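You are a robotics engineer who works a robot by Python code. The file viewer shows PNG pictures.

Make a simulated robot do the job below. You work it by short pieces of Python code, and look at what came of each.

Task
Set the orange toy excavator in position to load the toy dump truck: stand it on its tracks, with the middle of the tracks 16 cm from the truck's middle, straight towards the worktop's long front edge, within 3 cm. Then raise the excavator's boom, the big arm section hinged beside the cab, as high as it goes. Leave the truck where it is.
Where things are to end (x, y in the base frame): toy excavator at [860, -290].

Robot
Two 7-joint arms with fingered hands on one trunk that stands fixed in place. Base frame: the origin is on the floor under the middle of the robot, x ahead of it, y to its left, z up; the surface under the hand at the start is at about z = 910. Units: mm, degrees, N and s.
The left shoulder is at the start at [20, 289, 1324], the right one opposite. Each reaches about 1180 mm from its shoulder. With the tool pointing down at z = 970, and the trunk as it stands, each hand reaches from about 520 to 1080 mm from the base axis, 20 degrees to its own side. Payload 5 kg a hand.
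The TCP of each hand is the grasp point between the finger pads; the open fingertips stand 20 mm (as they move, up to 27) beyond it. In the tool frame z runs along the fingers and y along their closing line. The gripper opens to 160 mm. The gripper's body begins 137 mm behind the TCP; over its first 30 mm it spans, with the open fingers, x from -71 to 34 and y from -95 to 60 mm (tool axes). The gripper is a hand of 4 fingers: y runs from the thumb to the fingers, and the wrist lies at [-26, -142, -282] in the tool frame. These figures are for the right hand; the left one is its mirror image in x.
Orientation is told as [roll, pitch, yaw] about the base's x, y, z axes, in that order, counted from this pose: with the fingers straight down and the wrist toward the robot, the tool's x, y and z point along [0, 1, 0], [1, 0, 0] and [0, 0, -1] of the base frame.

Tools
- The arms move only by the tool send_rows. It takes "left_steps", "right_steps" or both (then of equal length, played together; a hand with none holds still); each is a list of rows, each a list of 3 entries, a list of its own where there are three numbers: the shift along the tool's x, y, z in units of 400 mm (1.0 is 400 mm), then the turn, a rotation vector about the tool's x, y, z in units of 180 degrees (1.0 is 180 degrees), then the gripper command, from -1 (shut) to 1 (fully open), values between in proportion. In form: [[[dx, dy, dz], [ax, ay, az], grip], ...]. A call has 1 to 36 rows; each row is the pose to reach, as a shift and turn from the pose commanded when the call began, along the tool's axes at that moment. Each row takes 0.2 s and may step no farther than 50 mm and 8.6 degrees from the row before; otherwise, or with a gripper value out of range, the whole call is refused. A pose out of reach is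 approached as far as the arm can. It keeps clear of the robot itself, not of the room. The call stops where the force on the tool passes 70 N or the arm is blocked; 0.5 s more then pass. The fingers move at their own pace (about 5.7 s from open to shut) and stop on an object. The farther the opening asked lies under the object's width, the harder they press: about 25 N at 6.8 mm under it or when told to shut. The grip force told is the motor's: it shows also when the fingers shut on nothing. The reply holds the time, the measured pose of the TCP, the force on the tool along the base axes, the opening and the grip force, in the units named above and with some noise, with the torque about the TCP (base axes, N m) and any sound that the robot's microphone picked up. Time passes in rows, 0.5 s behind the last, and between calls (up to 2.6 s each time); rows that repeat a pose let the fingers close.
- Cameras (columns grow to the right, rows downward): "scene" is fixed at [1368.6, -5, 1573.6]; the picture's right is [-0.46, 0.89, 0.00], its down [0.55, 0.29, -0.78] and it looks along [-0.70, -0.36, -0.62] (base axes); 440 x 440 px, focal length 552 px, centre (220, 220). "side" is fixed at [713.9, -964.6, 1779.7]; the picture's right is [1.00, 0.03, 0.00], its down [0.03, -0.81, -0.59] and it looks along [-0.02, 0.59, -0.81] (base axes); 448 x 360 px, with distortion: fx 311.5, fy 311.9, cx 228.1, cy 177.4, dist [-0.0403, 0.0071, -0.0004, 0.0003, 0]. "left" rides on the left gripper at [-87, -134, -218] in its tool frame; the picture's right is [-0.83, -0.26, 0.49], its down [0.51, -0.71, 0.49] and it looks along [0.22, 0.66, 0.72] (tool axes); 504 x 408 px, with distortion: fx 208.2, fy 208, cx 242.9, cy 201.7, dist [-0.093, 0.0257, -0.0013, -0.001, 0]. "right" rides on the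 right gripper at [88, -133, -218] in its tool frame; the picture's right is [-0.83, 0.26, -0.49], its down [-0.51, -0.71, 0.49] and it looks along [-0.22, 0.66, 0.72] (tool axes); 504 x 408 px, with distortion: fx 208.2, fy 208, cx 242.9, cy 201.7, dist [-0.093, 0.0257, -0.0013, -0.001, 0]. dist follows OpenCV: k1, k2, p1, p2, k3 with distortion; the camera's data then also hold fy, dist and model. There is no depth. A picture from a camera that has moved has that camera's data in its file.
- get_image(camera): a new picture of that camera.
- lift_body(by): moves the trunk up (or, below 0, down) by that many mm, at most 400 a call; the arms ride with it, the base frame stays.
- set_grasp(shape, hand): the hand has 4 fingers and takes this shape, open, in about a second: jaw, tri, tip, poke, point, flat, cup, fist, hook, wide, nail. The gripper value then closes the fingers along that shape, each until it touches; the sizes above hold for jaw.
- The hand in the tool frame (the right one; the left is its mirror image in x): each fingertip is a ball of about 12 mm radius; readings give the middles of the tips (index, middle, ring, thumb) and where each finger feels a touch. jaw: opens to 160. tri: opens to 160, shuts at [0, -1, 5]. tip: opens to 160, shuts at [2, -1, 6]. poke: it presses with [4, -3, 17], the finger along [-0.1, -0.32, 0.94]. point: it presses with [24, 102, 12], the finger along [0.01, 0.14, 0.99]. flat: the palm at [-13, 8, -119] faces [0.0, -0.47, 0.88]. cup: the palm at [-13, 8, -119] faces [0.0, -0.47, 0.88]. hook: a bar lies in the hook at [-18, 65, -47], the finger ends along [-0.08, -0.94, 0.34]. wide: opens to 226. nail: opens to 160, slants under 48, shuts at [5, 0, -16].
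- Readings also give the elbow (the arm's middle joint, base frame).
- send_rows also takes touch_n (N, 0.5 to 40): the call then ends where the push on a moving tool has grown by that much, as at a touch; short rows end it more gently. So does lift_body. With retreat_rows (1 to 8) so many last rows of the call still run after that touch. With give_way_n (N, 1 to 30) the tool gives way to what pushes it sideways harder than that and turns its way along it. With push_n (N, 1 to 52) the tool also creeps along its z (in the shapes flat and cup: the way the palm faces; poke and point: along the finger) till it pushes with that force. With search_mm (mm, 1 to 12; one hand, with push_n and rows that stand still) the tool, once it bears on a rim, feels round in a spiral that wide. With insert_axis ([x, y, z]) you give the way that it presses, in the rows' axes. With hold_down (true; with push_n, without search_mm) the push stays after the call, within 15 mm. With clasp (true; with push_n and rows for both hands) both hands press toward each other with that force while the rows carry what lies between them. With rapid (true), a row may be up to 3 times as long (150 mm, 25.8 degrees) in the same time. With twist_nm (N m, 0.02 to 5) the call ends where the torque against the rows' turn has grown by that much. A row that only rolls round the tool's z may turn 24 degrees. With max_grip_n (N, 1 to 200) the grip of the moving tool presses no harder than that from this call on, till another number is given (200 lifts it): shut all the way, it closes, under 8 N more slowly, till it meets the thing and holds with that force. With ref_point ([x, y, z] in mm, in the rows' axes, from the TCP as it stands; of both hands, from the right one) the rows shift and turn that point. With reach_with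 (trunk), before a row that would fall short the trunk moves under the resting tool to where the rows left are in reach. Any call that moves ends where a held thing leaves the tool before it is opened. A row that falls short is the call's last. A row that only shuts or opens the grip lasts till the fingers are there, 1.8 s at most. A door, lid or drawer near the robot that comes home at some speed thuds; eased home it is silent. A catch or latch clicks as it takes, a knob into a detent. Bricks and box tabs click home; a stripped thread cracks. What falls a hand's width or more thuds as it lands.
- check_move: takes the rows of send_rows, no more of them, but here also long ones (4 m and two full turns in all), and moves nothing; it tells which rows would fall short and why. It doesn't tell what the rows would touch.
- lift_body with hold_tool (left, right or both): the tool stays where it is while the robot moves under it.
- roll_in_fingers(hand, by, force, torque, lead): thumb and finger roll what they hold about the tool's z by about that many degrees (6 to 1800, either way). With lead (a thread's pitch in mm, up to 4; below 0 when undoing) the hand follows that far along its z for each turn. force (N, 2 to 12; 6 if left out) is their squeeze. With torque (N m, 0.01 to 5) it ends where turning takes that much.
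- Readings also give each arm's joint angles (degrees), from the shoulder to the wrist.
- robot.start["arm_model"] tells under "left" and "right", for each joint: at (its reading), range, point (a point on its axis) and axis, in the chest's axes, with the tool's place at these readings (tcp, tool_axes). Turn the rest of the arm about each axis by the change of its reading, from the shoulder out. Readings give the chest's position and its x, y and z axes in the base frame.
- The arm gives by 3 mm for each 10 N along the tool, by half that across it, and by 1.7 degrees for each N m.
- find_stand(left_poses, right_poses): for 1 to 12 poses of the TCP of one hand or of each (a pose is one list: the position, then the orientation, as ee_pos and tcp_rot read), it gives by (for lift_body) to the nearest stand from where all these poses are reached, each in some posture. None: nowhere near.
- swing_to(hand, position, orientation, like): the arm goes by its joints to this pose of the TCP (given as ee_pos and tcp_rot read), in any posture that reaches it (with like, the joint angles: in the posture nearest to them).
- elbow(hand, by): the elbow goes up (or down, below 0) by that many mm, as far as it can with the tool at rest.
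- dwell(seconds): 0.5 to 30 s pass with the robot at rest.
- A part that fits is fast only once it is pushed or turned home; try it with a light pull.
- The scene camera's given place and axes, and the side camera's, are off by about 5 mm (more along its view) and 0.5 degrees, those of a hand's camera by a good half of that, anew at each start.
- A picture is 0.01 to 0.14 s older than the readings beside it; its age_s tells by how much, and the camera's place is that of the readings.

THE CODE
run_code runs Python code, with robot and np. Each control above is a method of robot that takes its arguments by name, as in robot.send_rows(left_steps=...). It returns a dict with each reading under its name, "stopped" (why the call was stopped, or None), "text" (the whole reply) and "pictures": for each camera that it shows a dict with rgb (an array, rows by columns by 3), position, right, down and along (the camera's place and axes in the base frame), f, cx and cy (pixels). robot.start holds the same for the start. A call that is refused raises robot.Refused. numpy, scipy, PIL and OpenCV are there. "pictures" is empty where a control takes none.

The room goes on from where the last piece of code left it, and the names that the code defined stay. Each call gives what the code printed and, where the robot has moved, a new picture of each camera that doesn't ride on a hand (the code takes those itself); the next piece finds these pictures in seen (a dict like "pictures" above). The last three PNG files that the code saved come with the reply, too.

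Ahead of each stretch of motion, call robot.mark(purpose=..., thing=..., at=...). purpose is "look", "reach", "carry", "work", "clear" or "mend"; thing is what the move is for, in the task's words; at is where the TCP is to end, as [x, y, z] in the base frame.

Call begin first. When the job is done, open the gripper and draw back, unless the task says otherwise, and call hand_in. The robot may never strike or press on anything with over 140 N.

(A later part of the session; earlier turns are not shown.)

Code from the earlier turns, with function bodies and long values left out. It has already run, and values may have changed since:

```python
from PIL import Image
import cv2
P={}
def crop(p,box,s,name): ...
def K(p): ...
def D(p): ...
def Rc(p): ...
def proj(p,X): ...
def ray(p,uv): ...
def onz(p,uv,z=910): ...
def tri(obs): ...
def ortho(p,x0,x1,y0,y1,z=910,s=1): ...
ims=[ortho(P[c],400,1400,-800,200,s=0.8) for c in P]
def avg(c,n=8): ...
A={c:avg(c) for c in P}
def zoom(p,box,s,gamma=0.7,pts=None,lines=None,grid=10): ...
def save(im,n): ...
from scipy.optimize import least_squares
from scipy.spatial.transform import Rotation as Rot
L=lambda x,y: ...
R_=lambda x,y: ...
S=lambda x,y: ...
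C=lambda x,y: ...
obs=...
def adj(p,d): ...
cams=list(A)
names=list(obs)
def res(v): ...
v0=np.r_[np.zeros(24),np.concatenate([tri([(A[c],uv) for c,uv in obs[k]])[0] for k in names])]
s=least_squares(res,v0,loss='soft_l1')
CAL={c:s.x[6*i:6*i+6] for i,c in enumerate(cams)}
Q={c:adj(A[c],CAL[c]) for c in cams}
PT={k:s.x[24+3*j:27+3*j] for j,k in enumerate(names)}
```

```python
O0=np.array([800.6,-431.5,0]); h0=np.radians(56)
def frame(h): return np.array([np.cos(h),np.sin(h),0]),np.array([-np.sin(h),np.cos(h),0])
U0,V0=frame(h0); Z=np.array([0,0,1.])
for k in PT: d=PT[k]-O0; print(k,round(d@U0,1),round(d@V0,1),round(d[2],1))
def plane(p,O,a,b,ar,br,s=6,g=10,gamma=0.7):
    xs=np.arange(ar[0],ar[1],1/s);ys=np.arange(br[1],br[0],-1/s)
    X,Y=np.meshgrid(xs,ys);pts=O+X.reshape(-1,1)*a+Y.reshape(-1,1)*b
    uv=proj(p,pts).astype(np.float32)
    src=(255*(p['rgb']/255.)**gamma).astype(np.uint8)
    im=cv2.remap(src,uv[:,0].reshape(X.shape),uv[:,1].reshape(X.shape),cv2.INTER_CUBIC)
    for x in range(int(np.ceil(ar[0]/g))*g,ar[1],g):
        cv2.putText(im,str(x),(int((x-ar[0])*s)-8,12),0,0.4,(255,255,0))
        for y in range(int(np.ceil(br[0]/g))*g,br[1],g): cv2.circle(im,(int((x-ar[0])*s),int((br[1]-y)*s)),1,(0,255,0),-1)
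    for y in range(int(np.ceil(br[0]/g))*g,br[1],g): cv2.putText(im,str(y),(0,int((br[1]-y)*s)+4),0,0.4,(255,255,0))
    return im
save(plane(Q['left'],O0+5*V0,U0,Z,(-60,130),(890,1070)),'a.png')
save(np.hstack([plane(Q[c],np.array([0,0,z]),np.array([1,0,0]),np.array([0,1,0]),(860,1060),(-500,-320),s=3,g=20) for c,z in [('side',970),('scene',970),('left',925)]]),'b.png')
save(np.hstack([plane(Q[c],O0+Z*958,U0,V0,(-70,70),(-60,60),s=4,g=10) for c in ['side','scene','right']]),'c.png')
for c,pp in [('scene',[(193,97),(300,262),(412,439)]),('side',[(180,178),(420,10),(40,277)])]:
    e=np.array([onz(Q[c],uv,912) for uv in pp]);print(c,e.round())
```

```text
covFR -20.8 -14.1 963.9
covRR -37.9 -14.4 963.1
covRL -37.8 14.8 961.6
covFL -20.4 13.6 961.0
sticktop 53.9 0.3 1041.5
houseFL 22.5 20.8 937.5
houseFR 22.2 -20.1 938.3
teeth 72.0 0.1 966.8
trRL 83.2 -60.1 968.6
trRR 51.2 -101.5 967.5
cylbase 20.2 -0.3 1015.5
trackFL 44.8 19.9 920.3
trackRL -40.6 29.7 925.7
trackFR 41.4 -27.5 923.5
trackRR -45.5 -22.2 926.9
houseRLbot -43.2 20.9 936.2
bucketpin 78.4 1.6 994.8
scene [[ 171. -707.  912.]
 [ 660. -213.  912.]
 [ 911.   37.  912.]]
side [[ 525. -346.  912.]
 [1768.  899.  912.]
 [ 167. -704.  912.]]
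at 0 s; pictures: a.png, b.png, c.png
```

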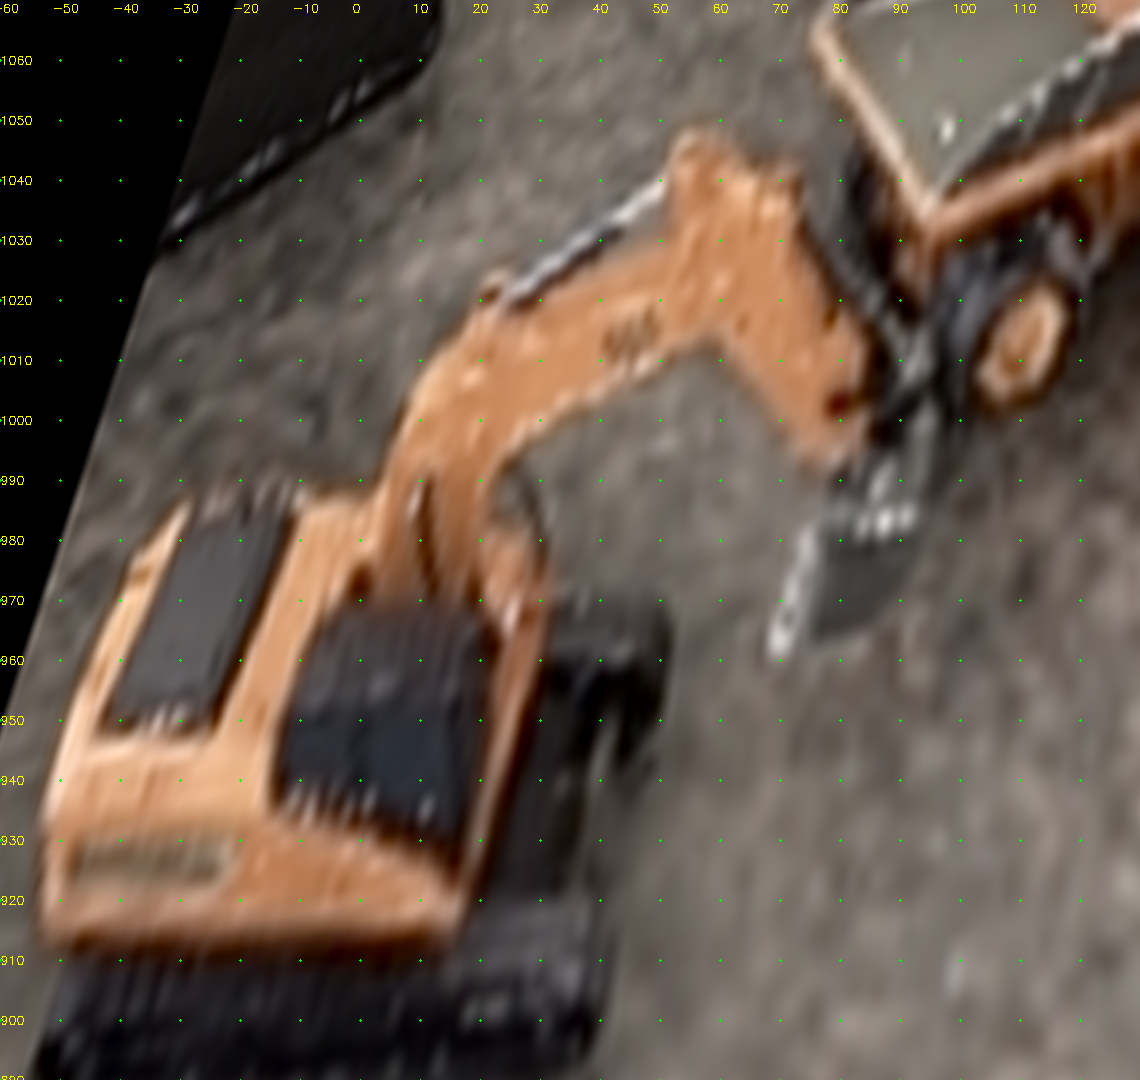

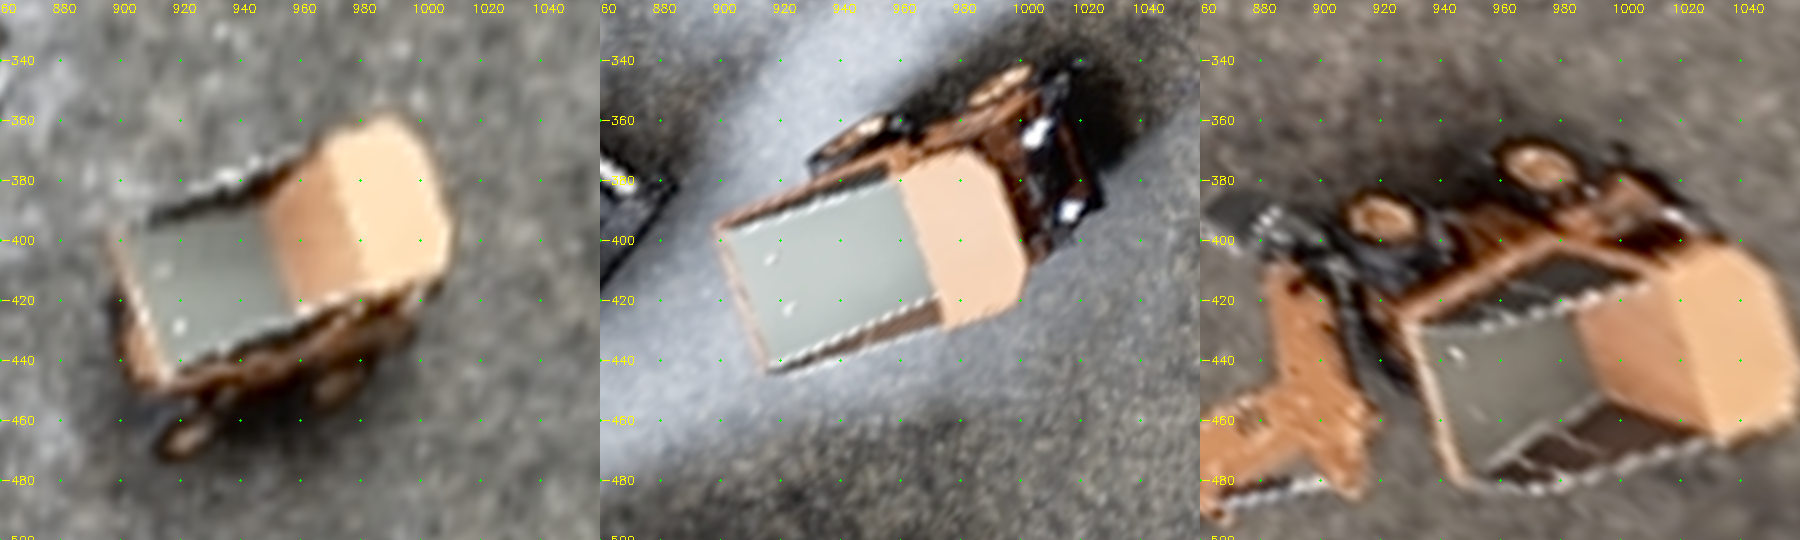

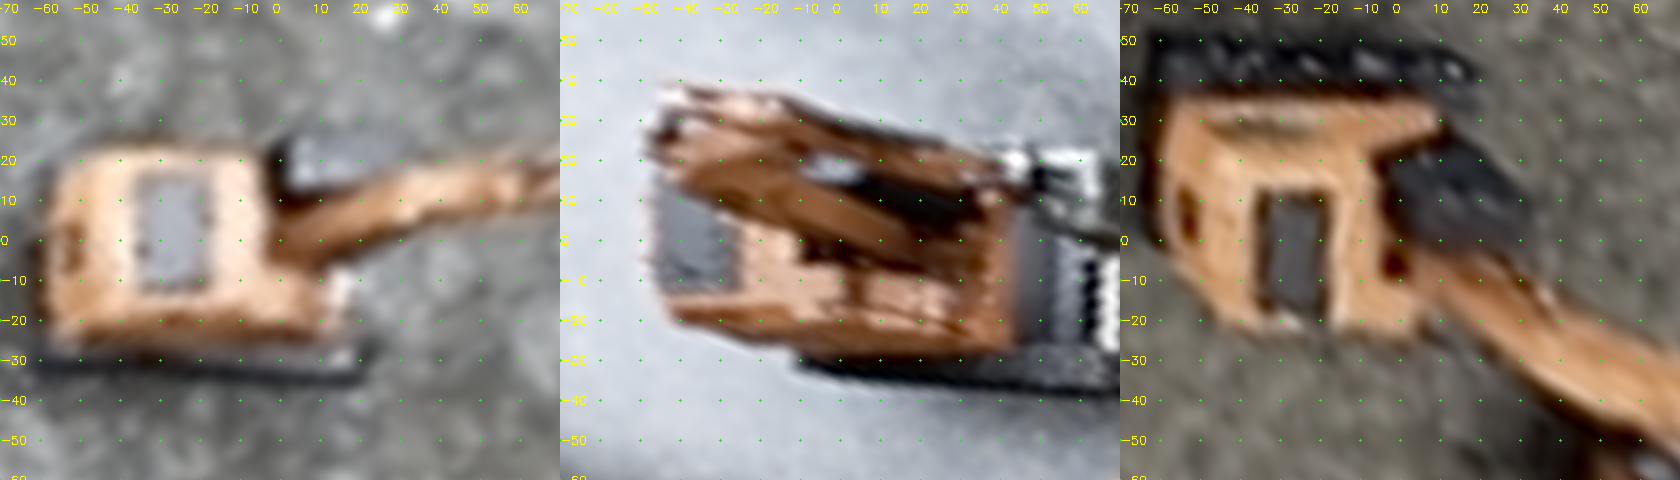

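```python
robot.mark(purpose='reach',thing='toy excavator',at=[790,-447,951])
r=robot.set_grasp(shape='tip',hand='right'); print(r['text'])
B={c:adj(avg(c,4),CAL[c]) for c in cams}
save(np.hstack([zoom(B['scene'],(60,0,220,130),6),zoom(B['side'],(60,120,220,250),6)]),'a.png')
save(zoom(B['right'],(0,0,504,408),3,grid=50),'b.png')
save(np.hstack([zoom(B['scene'],(0,165,120,295),6),zoom(B['side'],(225,200,345,330),6)]),'c.png')
```

```text
t: 0.9
left_ee_pos: [710.7, 2.5, 1191.5]
left_tcp_rot: [0.0, 0.0, 0.0]
left_contact_force: [0.6, 0.1, -0.2]
left_torque: [-0.03, 0.0, -0.02]
left_grip_width: 159.7
left_grasp_force: 0.2
left_shape: jaw
left_fingertips: [[-10.5, 91.3, 5.1], [19.6, 92.7, 6.2], [47.7, 93.6, 0.0], [-0.5, -92.6, 2.9]]
left_joint angles: [138.0, 10.1, 48.5, 98.0, 97.1, 49.8, -98.6]
left_elbow: [333.6, 339.9, 1640.5]
right_ee_pos: [512.3, -604.5, 1152.9]
right_tcp_rot: [0.0, 0.1, -0.2]
right_contact_force: [-0.4, -0.1, 0.3]
right_torque: [-0.05, -0.01, 0.0]
right_grip_width: 159.9
right_grasp_force: 0.1
right_shape: tip
right_fingertips: [[0.9, 91.6, 4.5], [-15.8, -5.3, -66.4], [-45.2, -11.5, -84.6], [0.3, -92.9, 2.5]]
right_joint angles: [152.8, 2.7, -52.4, 119.5, -97.7, 45.1, 69.8]
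right_elbow: [240.3, -335.8, 1713.6]
trunk travel left (down, up): [-326.0, 364.0]
chest position: [8.9, -4.0, 1323.5]
chest axes: [[1.0, 0.0, -0.0067], [0.0, 1.0, 0.0024], [0.0067, -0.0024, 1.0]]
at 1 s; pictures: scene, side, a.png, b.png, c.png
```

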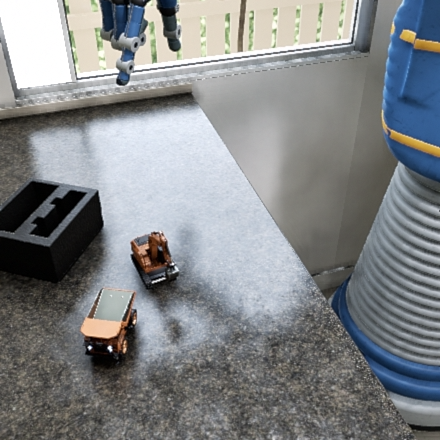

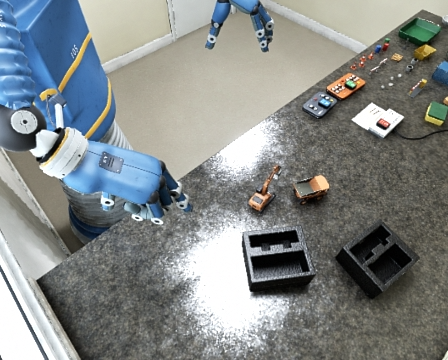

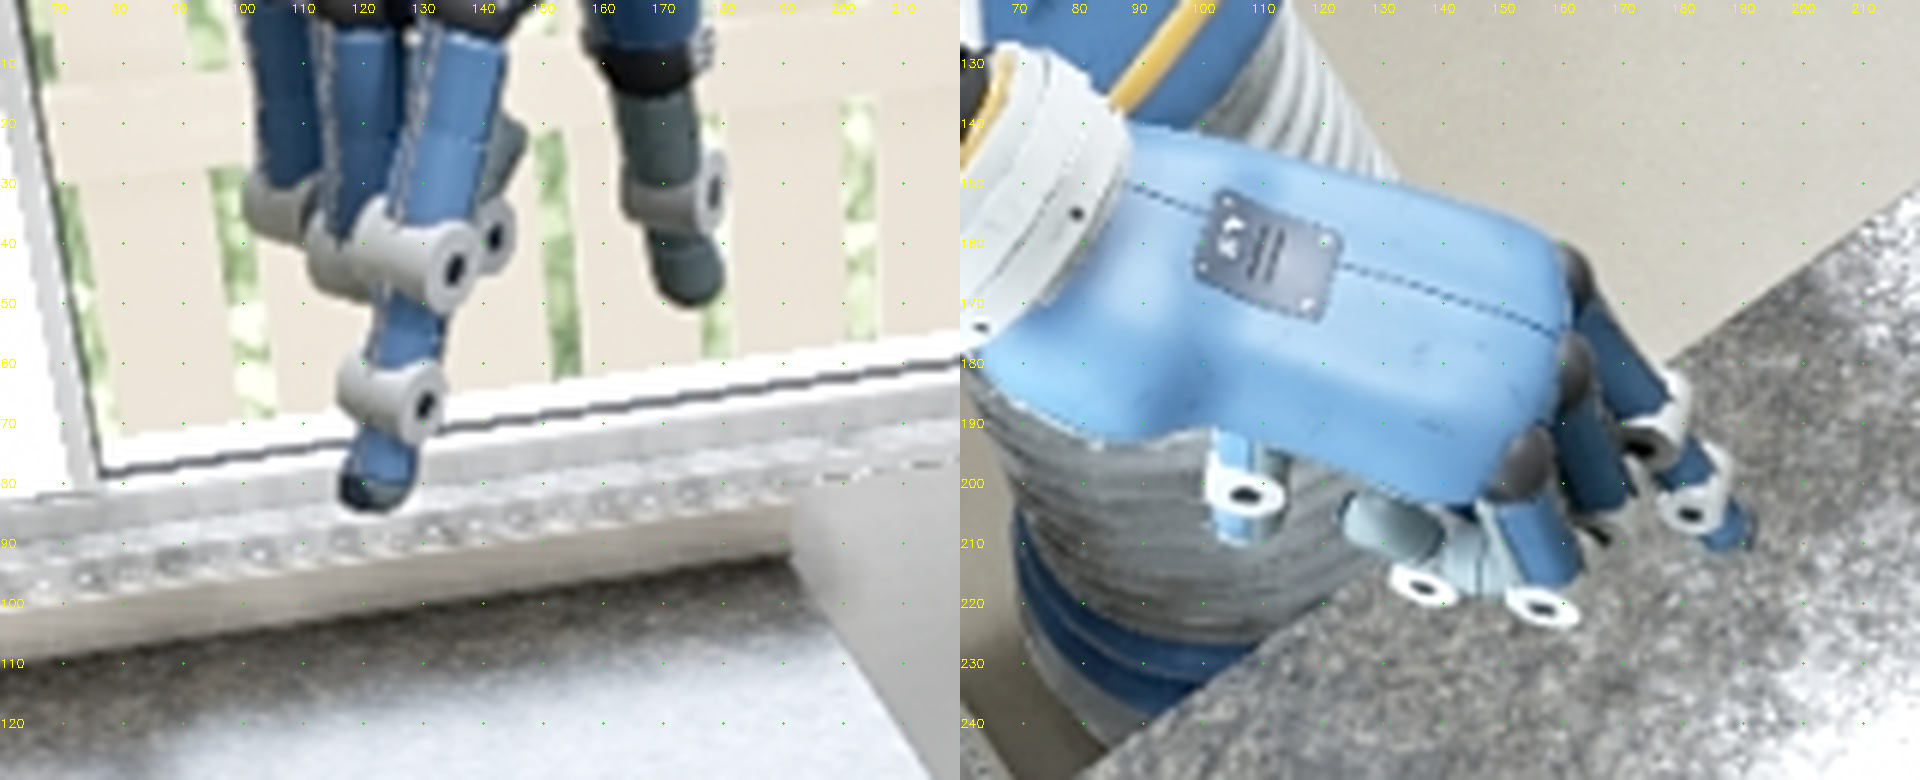

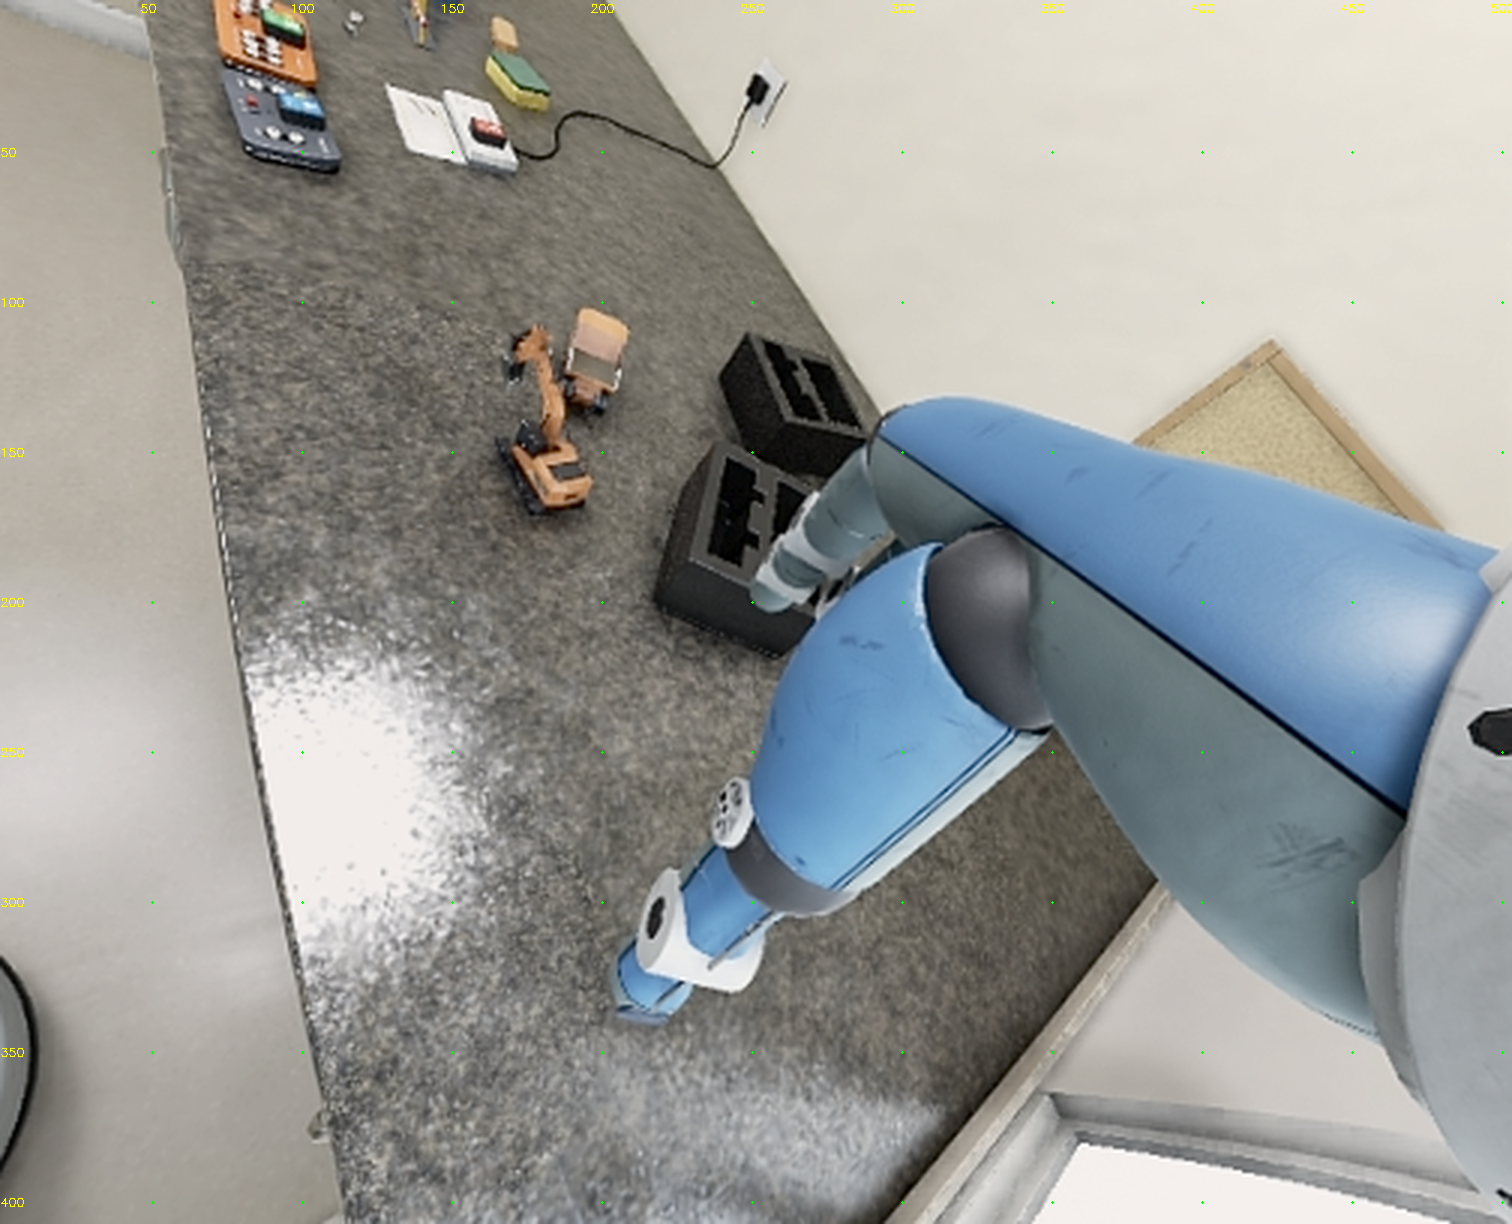

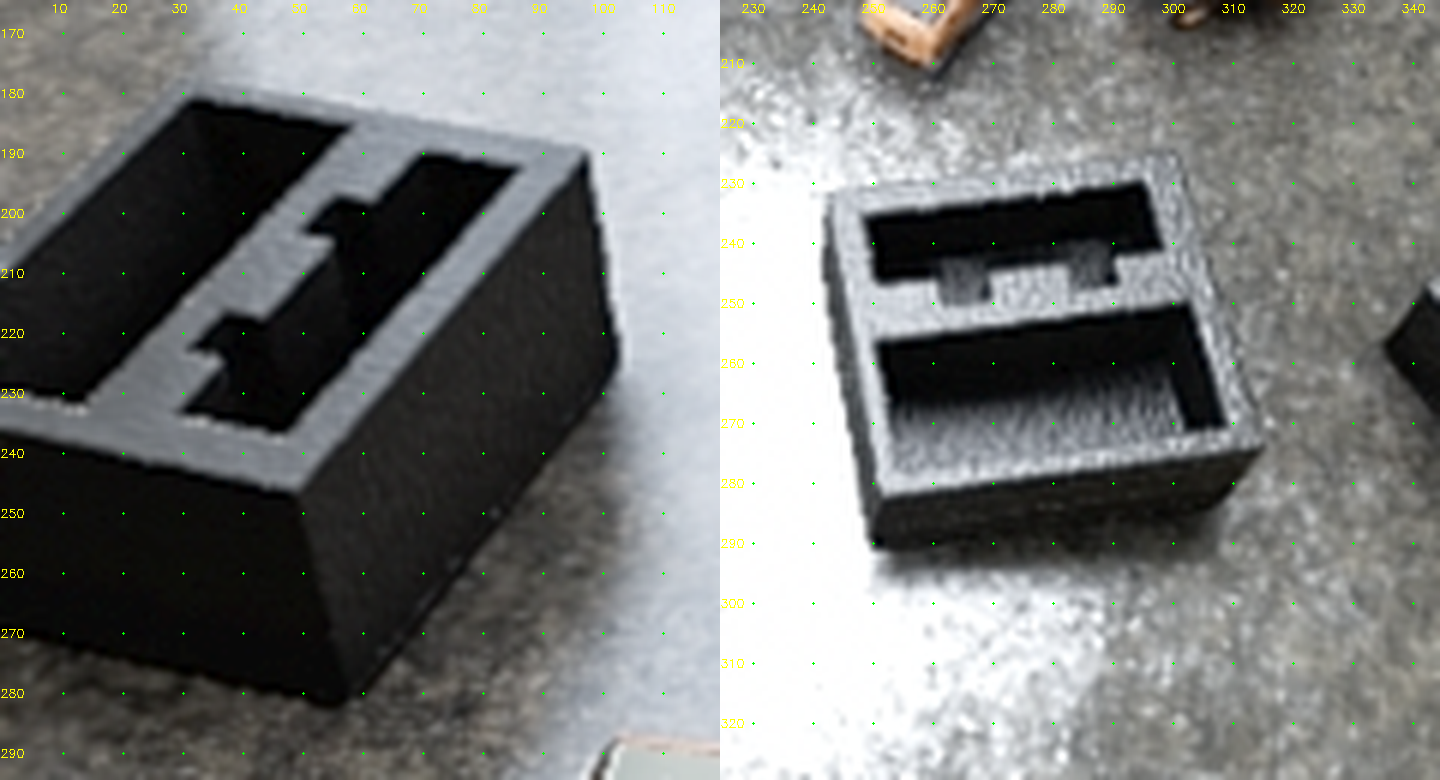

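```python
R0=np.array([[0,1,0],[1,0,0],[0,0,-1.]]).T
def rpy2R(a): return Rot.from_euler('xyz',a,degrees=True).as_matrix()@R0
def R2rpy(R): return Rot.from_matrix(R@R0.T).as_euler('xyz',degrees=True)
def pose(r,h): return np.array(r[h+'_ee_pos'],float),rpy2R(r[h+'_tcp_rot'])
pr,Rr=pose(r,'right')
tips=np.array(r['right_fingertips'])@Rr.T+pr
for c in ['scene','side','right']: print(c,proj(B[c],tips).round(1))
c_=lambda x,y:(60+x/6-.5,y/6-.5); s_=lambda x,y:(60+(x-960)/6-.5,120+y/6-.5)
print('seen scene',c_(378,475),c_(688,272),'side',s_(1727,528),s_(1365,515),s_(1250,520))
def ontoolx(p,uv,x):
    o=Rr.T@(p['position']-pr);d=Rr.T@ray(p,uv);return (o+d*(x-o[0])/d[0]).round()
print('ringPIP',ontoolx(B['side'],s_(1542,608),-66),'ringDIP',ontoolx(B['side'],s_(1423,588),-62),'midPIP',ontoolx(B['side'],s_(1598,535),-35),'idxPIP',ontoolx(B['side'],s_(1640,445),-5),'idxDIP',ontoolx(B['side'],s_(1690,514),-10),'ringMCP',ontoolx(B['side'],s_(1520,465),-58))
for n,a,b in [('ringPIP',c_(280,205),s_(1540,570)),('idxPIP',c_(418,248),s_(1652,415)),('idxDIP',c_(390,398),s_(1697,485))]:
    X,e=tri([(B['scene'],a),(B['side'],b)]);print(n,(Rr.T@(X-pr)).round(),e)
c2=lambda x,y:(x/6-.5,165+y/6-.5); s2=lambda x,y:(225+(x-720)/6-.5,200+y/6-.5)
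for a,b in [(c2(586,148),s2(832,195)),(c2(300,490),s2(1178,155)),(c2(185,75),s2(880,495))]:
    print(tri([(B['scene'],a),(B['side'],b)]))
print(tri([(B['scene'],c2(622,365)),(B['right'],(654/3-.5,603/3-.5))]),onz(B['scene'],c2(342,708),912))
```

```text
scene [[121.8  82.5]
 [140.3  26.2]
 [128.3  13.2]
 [173.7  47.9]]
side [[187.3 209.4]
 [137.6 198. ]
 [129.5 205.4]
 [109.2 206.5]]
right [[258.7 197.3]
 [288.9 235.5]
 [322.5 247.2]
 [221.3 323. ]]
seen scene (122.5, 78.66666666666667) (174.16666666666669, 44.833333333333336) side (187.33333333333331, 207.5) (127.0, 205.33333333333331) (107.83333333333334, 206.16666666666669)
ringPIP [-66.  43. -62.] ringDIP [-62.   2. -66.] midPIP [-35.  57. -59.] idxPIP [ -5.  70. -71.] idxDIP [-10.  83. -33.] ringMCP [ -58.   50. -140.]
ringPIP [-56.  44. -64.] [array([ 1.7, -1.2]), array([1.2, 1.4])]
idxPIP [ 11.  71. -67.] [array([-0.3,  0.3]), array([-0.2, -0.3])]
idxDIP [  6.  84. -26.] [array([ 0.4, -0.2]), array([0.2, 0.2])]
(array([ 738.89561027, -583.95561476,  999.27908695]), [array([-0.5,  0.3]), array([-0.3, -0.3])])
(array([ 899.88889512, -557.15748324,  996.6899935 ]), [array([-0.9,  0.4]), array([-0.4, -0.3])])
(array([ 760.99643355, -721.21875017,  997.88884386]), [array([ 0.3, -0.1]), array([0.2, 0.1])])
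(array([ 741.1510888 , -580.65496346,  918.34136237]), [array([0.1, 0. ]), array([ 0., -0.])]) [ 897.83039313 -562.64140365  912.        ]
at 1 s; pictures: none, as the robot has not moved
```

```python
from scipy.spatial.transform import Slerp
def toolR(head,lean):
    # head: toy heading; lean>0: wrist leans to the toy's front
    U,V=frame(np.radians(head)); a=np.radians(lean)
    z=-(np.cos(a)*Z+np.sin(a)*U); y=-V; x=np.cross(y,z)
    return np.c_[x,y,z]
def G(w): return float(np.clip(w/80-1,-1,1))
def rows(p0,R0_,poses):
    return [[list(map(float,R0_.T@(np.array(p)-p0)/400)),list(map(float,Rot.from_matrix(R0_.T@R).as_rotvec()/np.pi)),float(g)] for p,R,g in poses]
def bez(ps,t):
    ps=[np.array(p,float) for p in ps]
    while len(ps)>1: ps=[a+(b-a)*t for a,b in zip(ps[:-1],ps[1:])]
    return ps[0]
def sm(t): t=np.clip(t,0,1); return t*t*(3-2*t)
def path(ctrl,Ra,Rb,g,n,rot=(0,1)):
    sl=Slerp([0,1],Rot.from_matrix([Ra,Rb]))
    return [(bez(ctrl,sm(i/n)),sl(sm((i/n-rot[0])/(rot[1]-rot[0]))).as_matrix(),g) for i in range(1,n+1)]
pl,Rl=pose(r,'left')
Rg=toolR(56,-30); print(R2rpy(Rg))
tipc=np.array([0.6,0,4.5])
pg=O0-20*U0+Z*946-Rg@tipc
HT=82; OT=np.array([850,-290,0.]); UT,VT=frame(np.radians(HT))
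Rt=toolR(HT,-30); pt=OT-20*UT+Z*946-Rt@tipc
print(pg,pt)
print(robot.check_move(right_steps=rows(pr,Rr,[(pg+Z*75,Rg,0),(pg,Rg,0),(pg+Z*30,Rg,0),(pt+Z*30,Rt,0),(pt,Rt,0)]))['text'])
for lean in (30,45):
    Rb=toolR(HT,lean); pb=OT+40*UT+Z*1010-Rb@tipc
    print(robot.check_move(left_steps=rows(pl,Rl,[(pb-Rb[:,2]*90,Rb,0),(pb,Rb,0),(pb-50*UT+Z*6,toolR(HT,25),0)]))['text'])
```

```text
[ 3.00000000e+01  1.27222187e-14 -3.40000000e+01]
[ 787.86739274 -450.37686655  949.59711432] [ 846.83108204 -312.54802291  949.59711432]
every row is in reach
right fingertips at the last pose, as now bent (base frame): [[937.0, -320.0, 949.0], [833.0, -356.0, 1001.0], [824.0, -389.0, 1002.0], [754.0, -296.0, 949.0]]
every row is in reach
left fingertips at the last pose, as now bent (base frame): [[937.0, -321.0, 1022.0], [941.0, -294.0, 1009.0], [946.0, -266.0, 1002.0], [756.0, -285.0, 1019.0]]
every row is in reach
left fingertips at the last pose, as now bent (base frame): [[937.0, -320.0, 1022.0], [942.0, -293.0, 1008.0], [947.0, -265.0, 1001.0], [756.0, -284.0, 1019.0]]
at 1 s; pictures: scene, side
```

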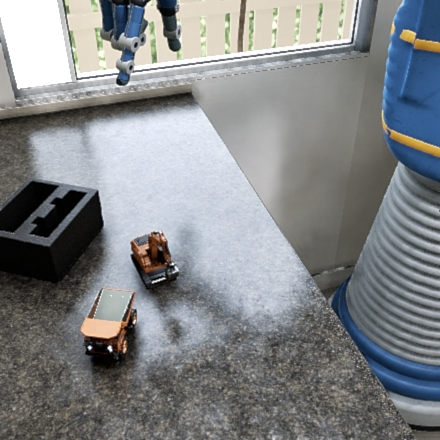

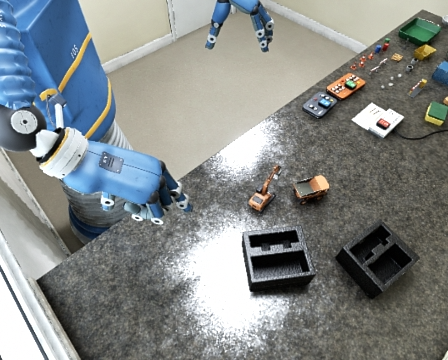

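```python
pre=pg+Z*60-10*U0
robot.mark(purpose='reach',thing='toy excavator',at=list(map(float,pre)))
r=robot.send_rows(right_steps=rows(pr,Rr,path([pr,pre+np.array([-50,-25,100]),pre],Rr,Rg,G(76),15,rot=(0,.9))))
print(r['text'])
B={c:adj(avg(c,5),CAL[c]) for c in cams}; r1=r; B1=B
pr,Rr=pose(r,'right'); tips=np.array(r['right_fingertips'])[[0,3]]@Rr.T+pr
pts=np.vstack([tips]+[PT[k] for k in names]); print(list(enumerate(names,2)))
save(zoom(B['right'],(60,120,330,360),5,pts=pts,grid=20),'a.png')
save(zoom(B['left'],(400,80,504,190),10,pts=pts),'b.png')
save(np.hstack([zoom(B['scene'],(80,170,210,300),7,pts=pts),zoom(B['side'],(200,120,330,250),7,pts=pts)]),'c.png')
```

```text
t: 5.3
left_ee_pos: [711.6, 4.0, 1192.8]
left_tcp_rot: [0.0, 0.0, 0.0]
left_contact_force: [0.1, -0.1, 0.9]
left_torque: [0.02, 0.02, 0.02]
left_grip_width: 159.7
left_grasp_force: 0.1
left_shape: jaw
left_fingertips: [[-10.5, 91.3, 5.1], [19.6, 92.7, 6.2], [47.7, 93.6, 0.0], [-0.5, -92.6, 2.9]]
left_joint angles: [138.1, 10.1, 48.5, 98.3, 97.0, 49.8, -98.3]
left_elbow: [334.1, 341.3, 1639.2]
right_ee_pos: [781.6, -455.6, 1010.1]
right_tcp_rot: [30.2, 0.0, -33.9]
right_contact_force: [0.9, 0.4, -0.4]
right_torque: [-0.05, 0.0, -0.05]
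right_grip_width: 75.6
right_grasp_force: 0.0
right_shape: tip
right_fingertips: [[0.5, 49.8, 7.1], [-16.0, -6.3, -72.2], [-44.0, -10.8, -86.4], [-0.9, -51.6, 5.0]]
right_joint angles: [128.5, 3.1, -26.9, 103.0, -53.1, 34.3, 92.9]
right_elbow: [387.6, -329.7, 1578.0]
right joints allow a turn about the tool's z of: [150.0, -140.0]
trunk travel left (down, up): [-326.0, 364.0]
chest position: [10.0, -2.6, 1323.5]
chest axes: [[1.0, 0.0, -0.0081], [0.0, 1.0, 0.002], [0.0081, -0.002, 1.0]]
[(2, 'covFR'), (3, 'covRR'), (4, 'covRL'), (5, 'covFL'), (6, 'sticktop'), (7, 'houseFL'), (8, 'houseFR'), (9, 'teeth'), (10, 'trRL'), (11, 'trRR'), (12, 'cylbase'), (13, 'trackFL'), (14, 'trackRL'), (15, 'trackFR'), (16, 'trackRR'), (17, 'houseRLbot'), (18, 'bucketpin')]
at 5 s; pictures: scene, side, a.png, b.png, c.png
```

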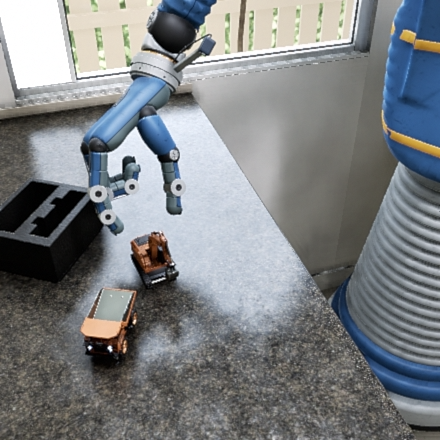

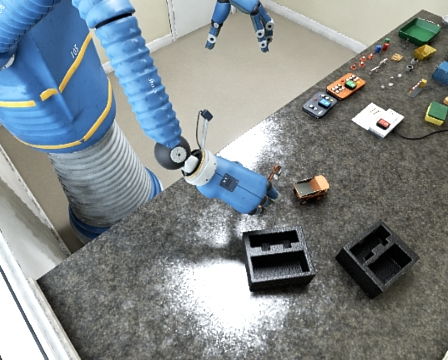

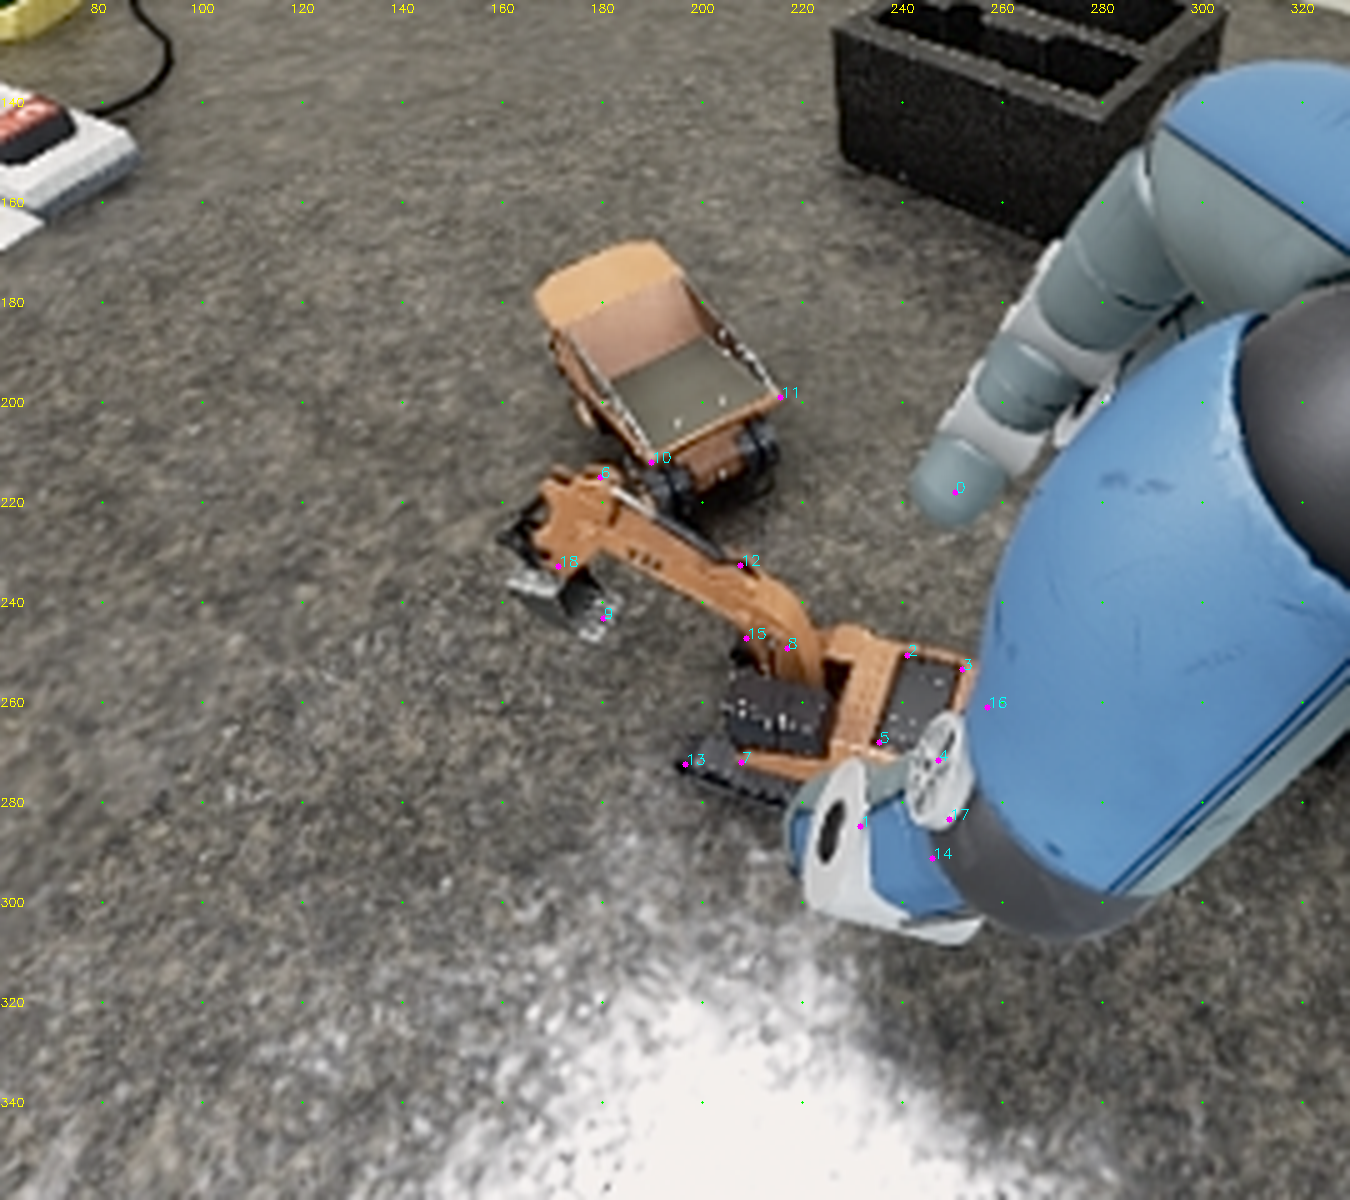

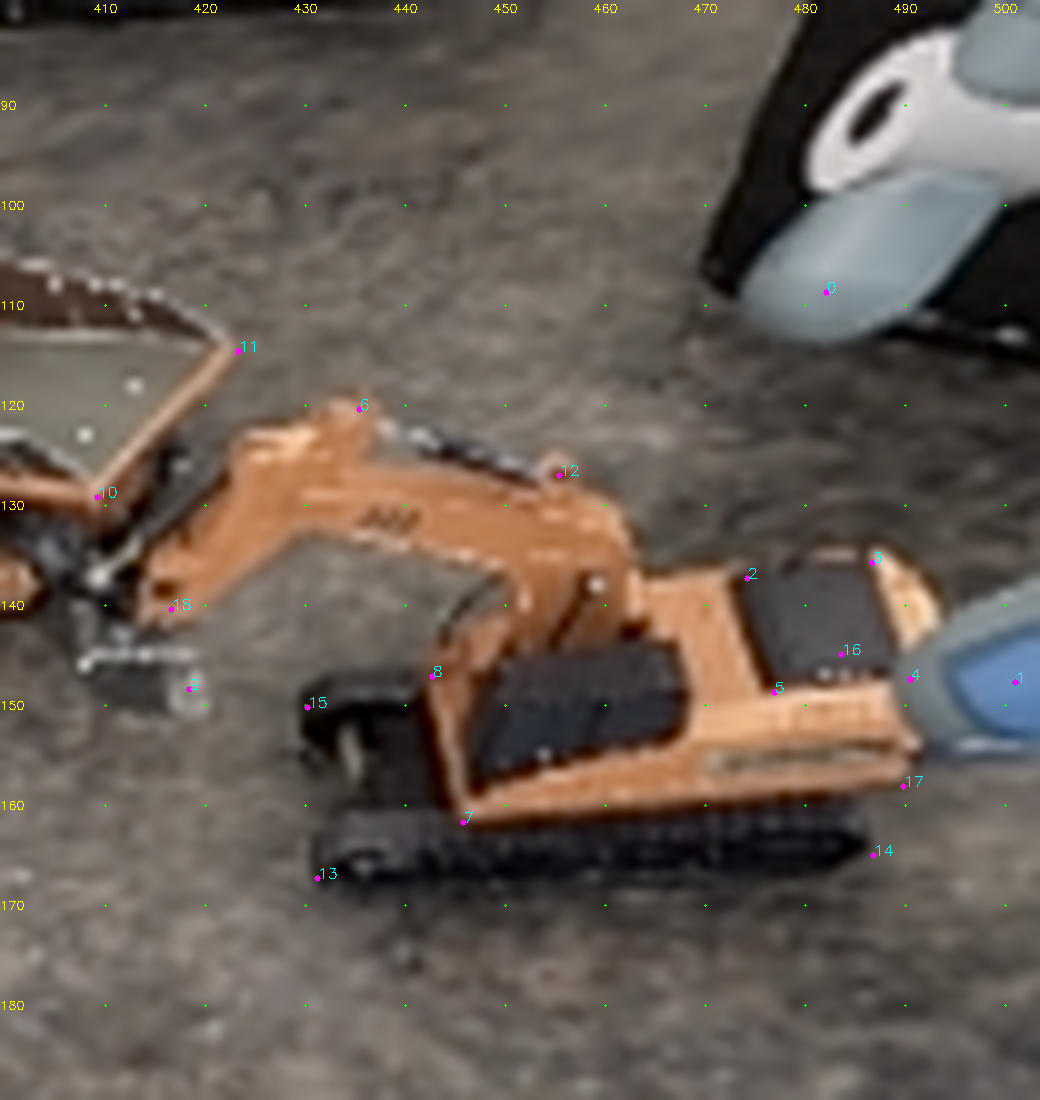

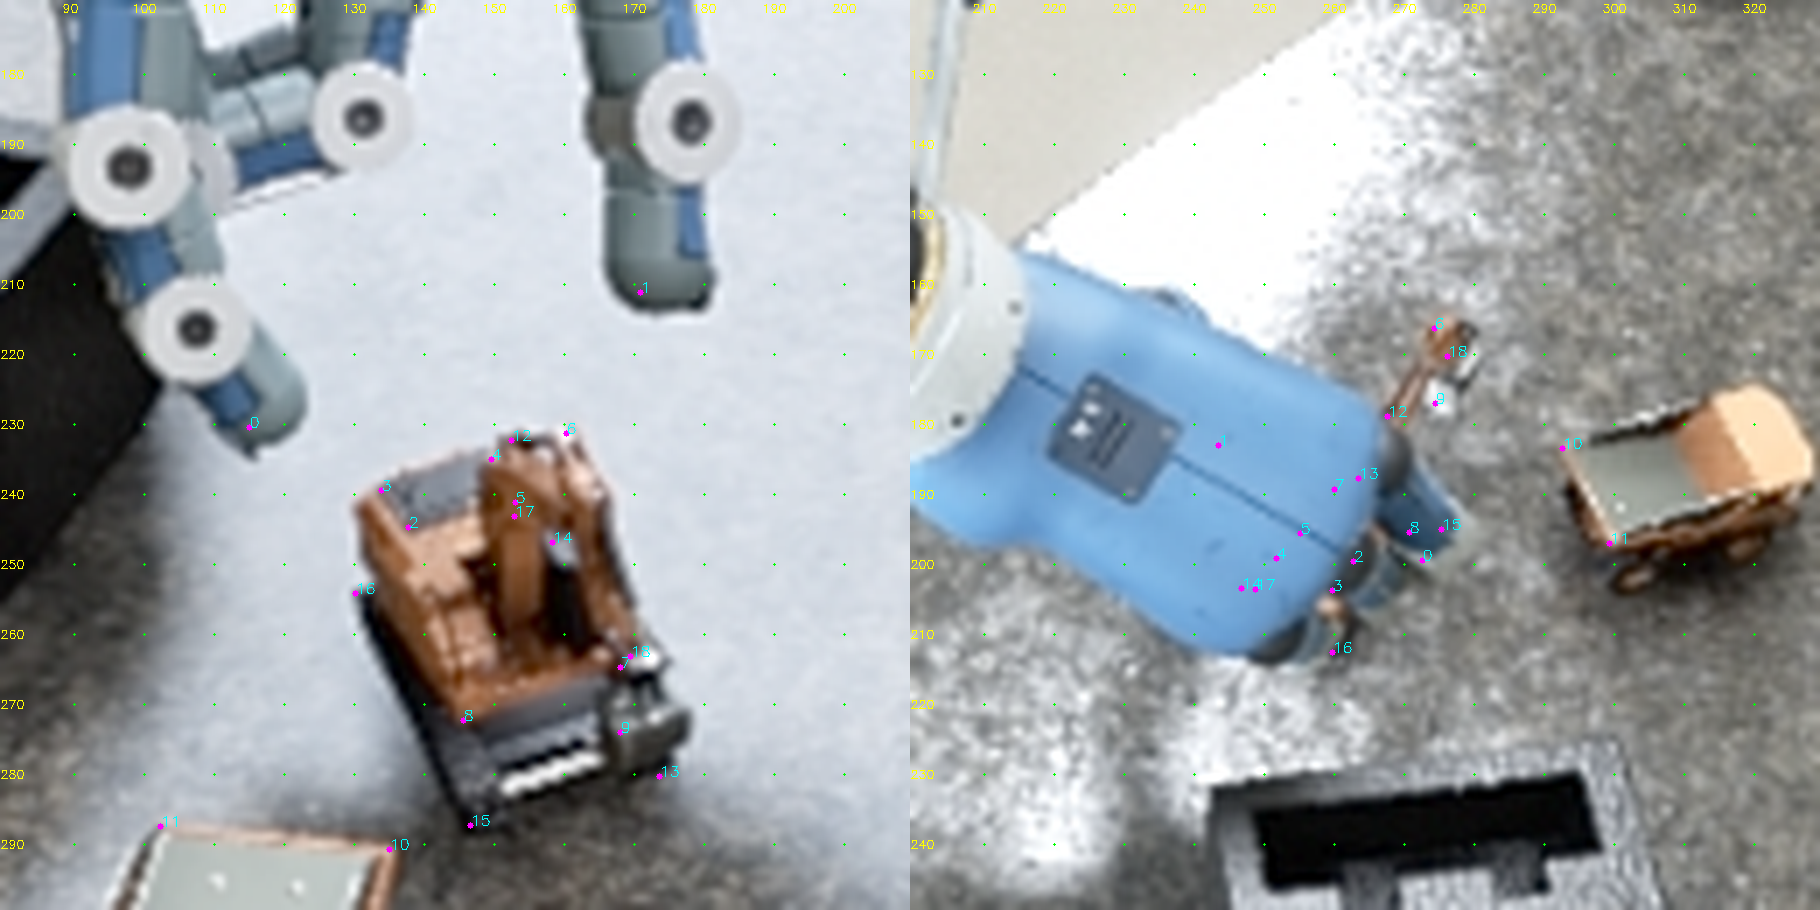

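```python
tipc=np.array([0,-0.9,6.5])
pg=O0-19*U0+Z*944.5-Rg@tipc
robot.mark(purpose='reach',thing='toy excavator',at=list(map(float,pg)))
def brief(r,hs=('right',)):
    print('t',r['t'],'stopped',r['stopped'])
    for l in r['text'].split('\n'):
        if any(k in l for k in ['joint','elbow','trunk','chest','shape']) or l.startswith('t:'): continue
        if any(l.startswith(h) for h in ('left','right') if h not in hs): continue
        print(l)
r=robot.send_rows(right_steps=rows(pr,Rr,path([pr,pg+Z*25,pg],Rr,Rg,G(70),8)),touch_n=4); brief(r)
B={c:adj(avg(c,4),CAL[c]) for c in cams}
pr,Rr=pose(r,'right'); tips=np.array(r['right_fingertips'])[[0,3]]@Rr.T+pr
pts=np.vstack([tips]+[PT[k] for k in names]); B2=B; r2=r
save(zoom(B['right'],(100,140,310,320),6,pts=pts,grid=20),'a.png')
save(np.hstack([zoom(B['left'],(400,80,504,190),8,pts=tips),zoom(B['scene'],(90,190,200,300),8,pts=tips)]),'b.png')
```

```text
t 8.4 stopped None
right_ee_pos: [788.5, -452.1, 952.4]
right_tcp_rot: [30.2, 0.0, -33.9]
right_contact_force: [-0.3, 0.5, -0.2]
right_torque: [0.02, 0.03, 0.02]
right_grip_width: 66.7
right_grasp_force: 0.1
right_fingertips: [[0.0, 47.0, 6.1], [-16.0, -6.3, -72.2], [-44.0, -10.8, -86.4], [1.0, -47.8, 3.9]]
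at 8 s; pictures: scene, side, a.png, b.png
```

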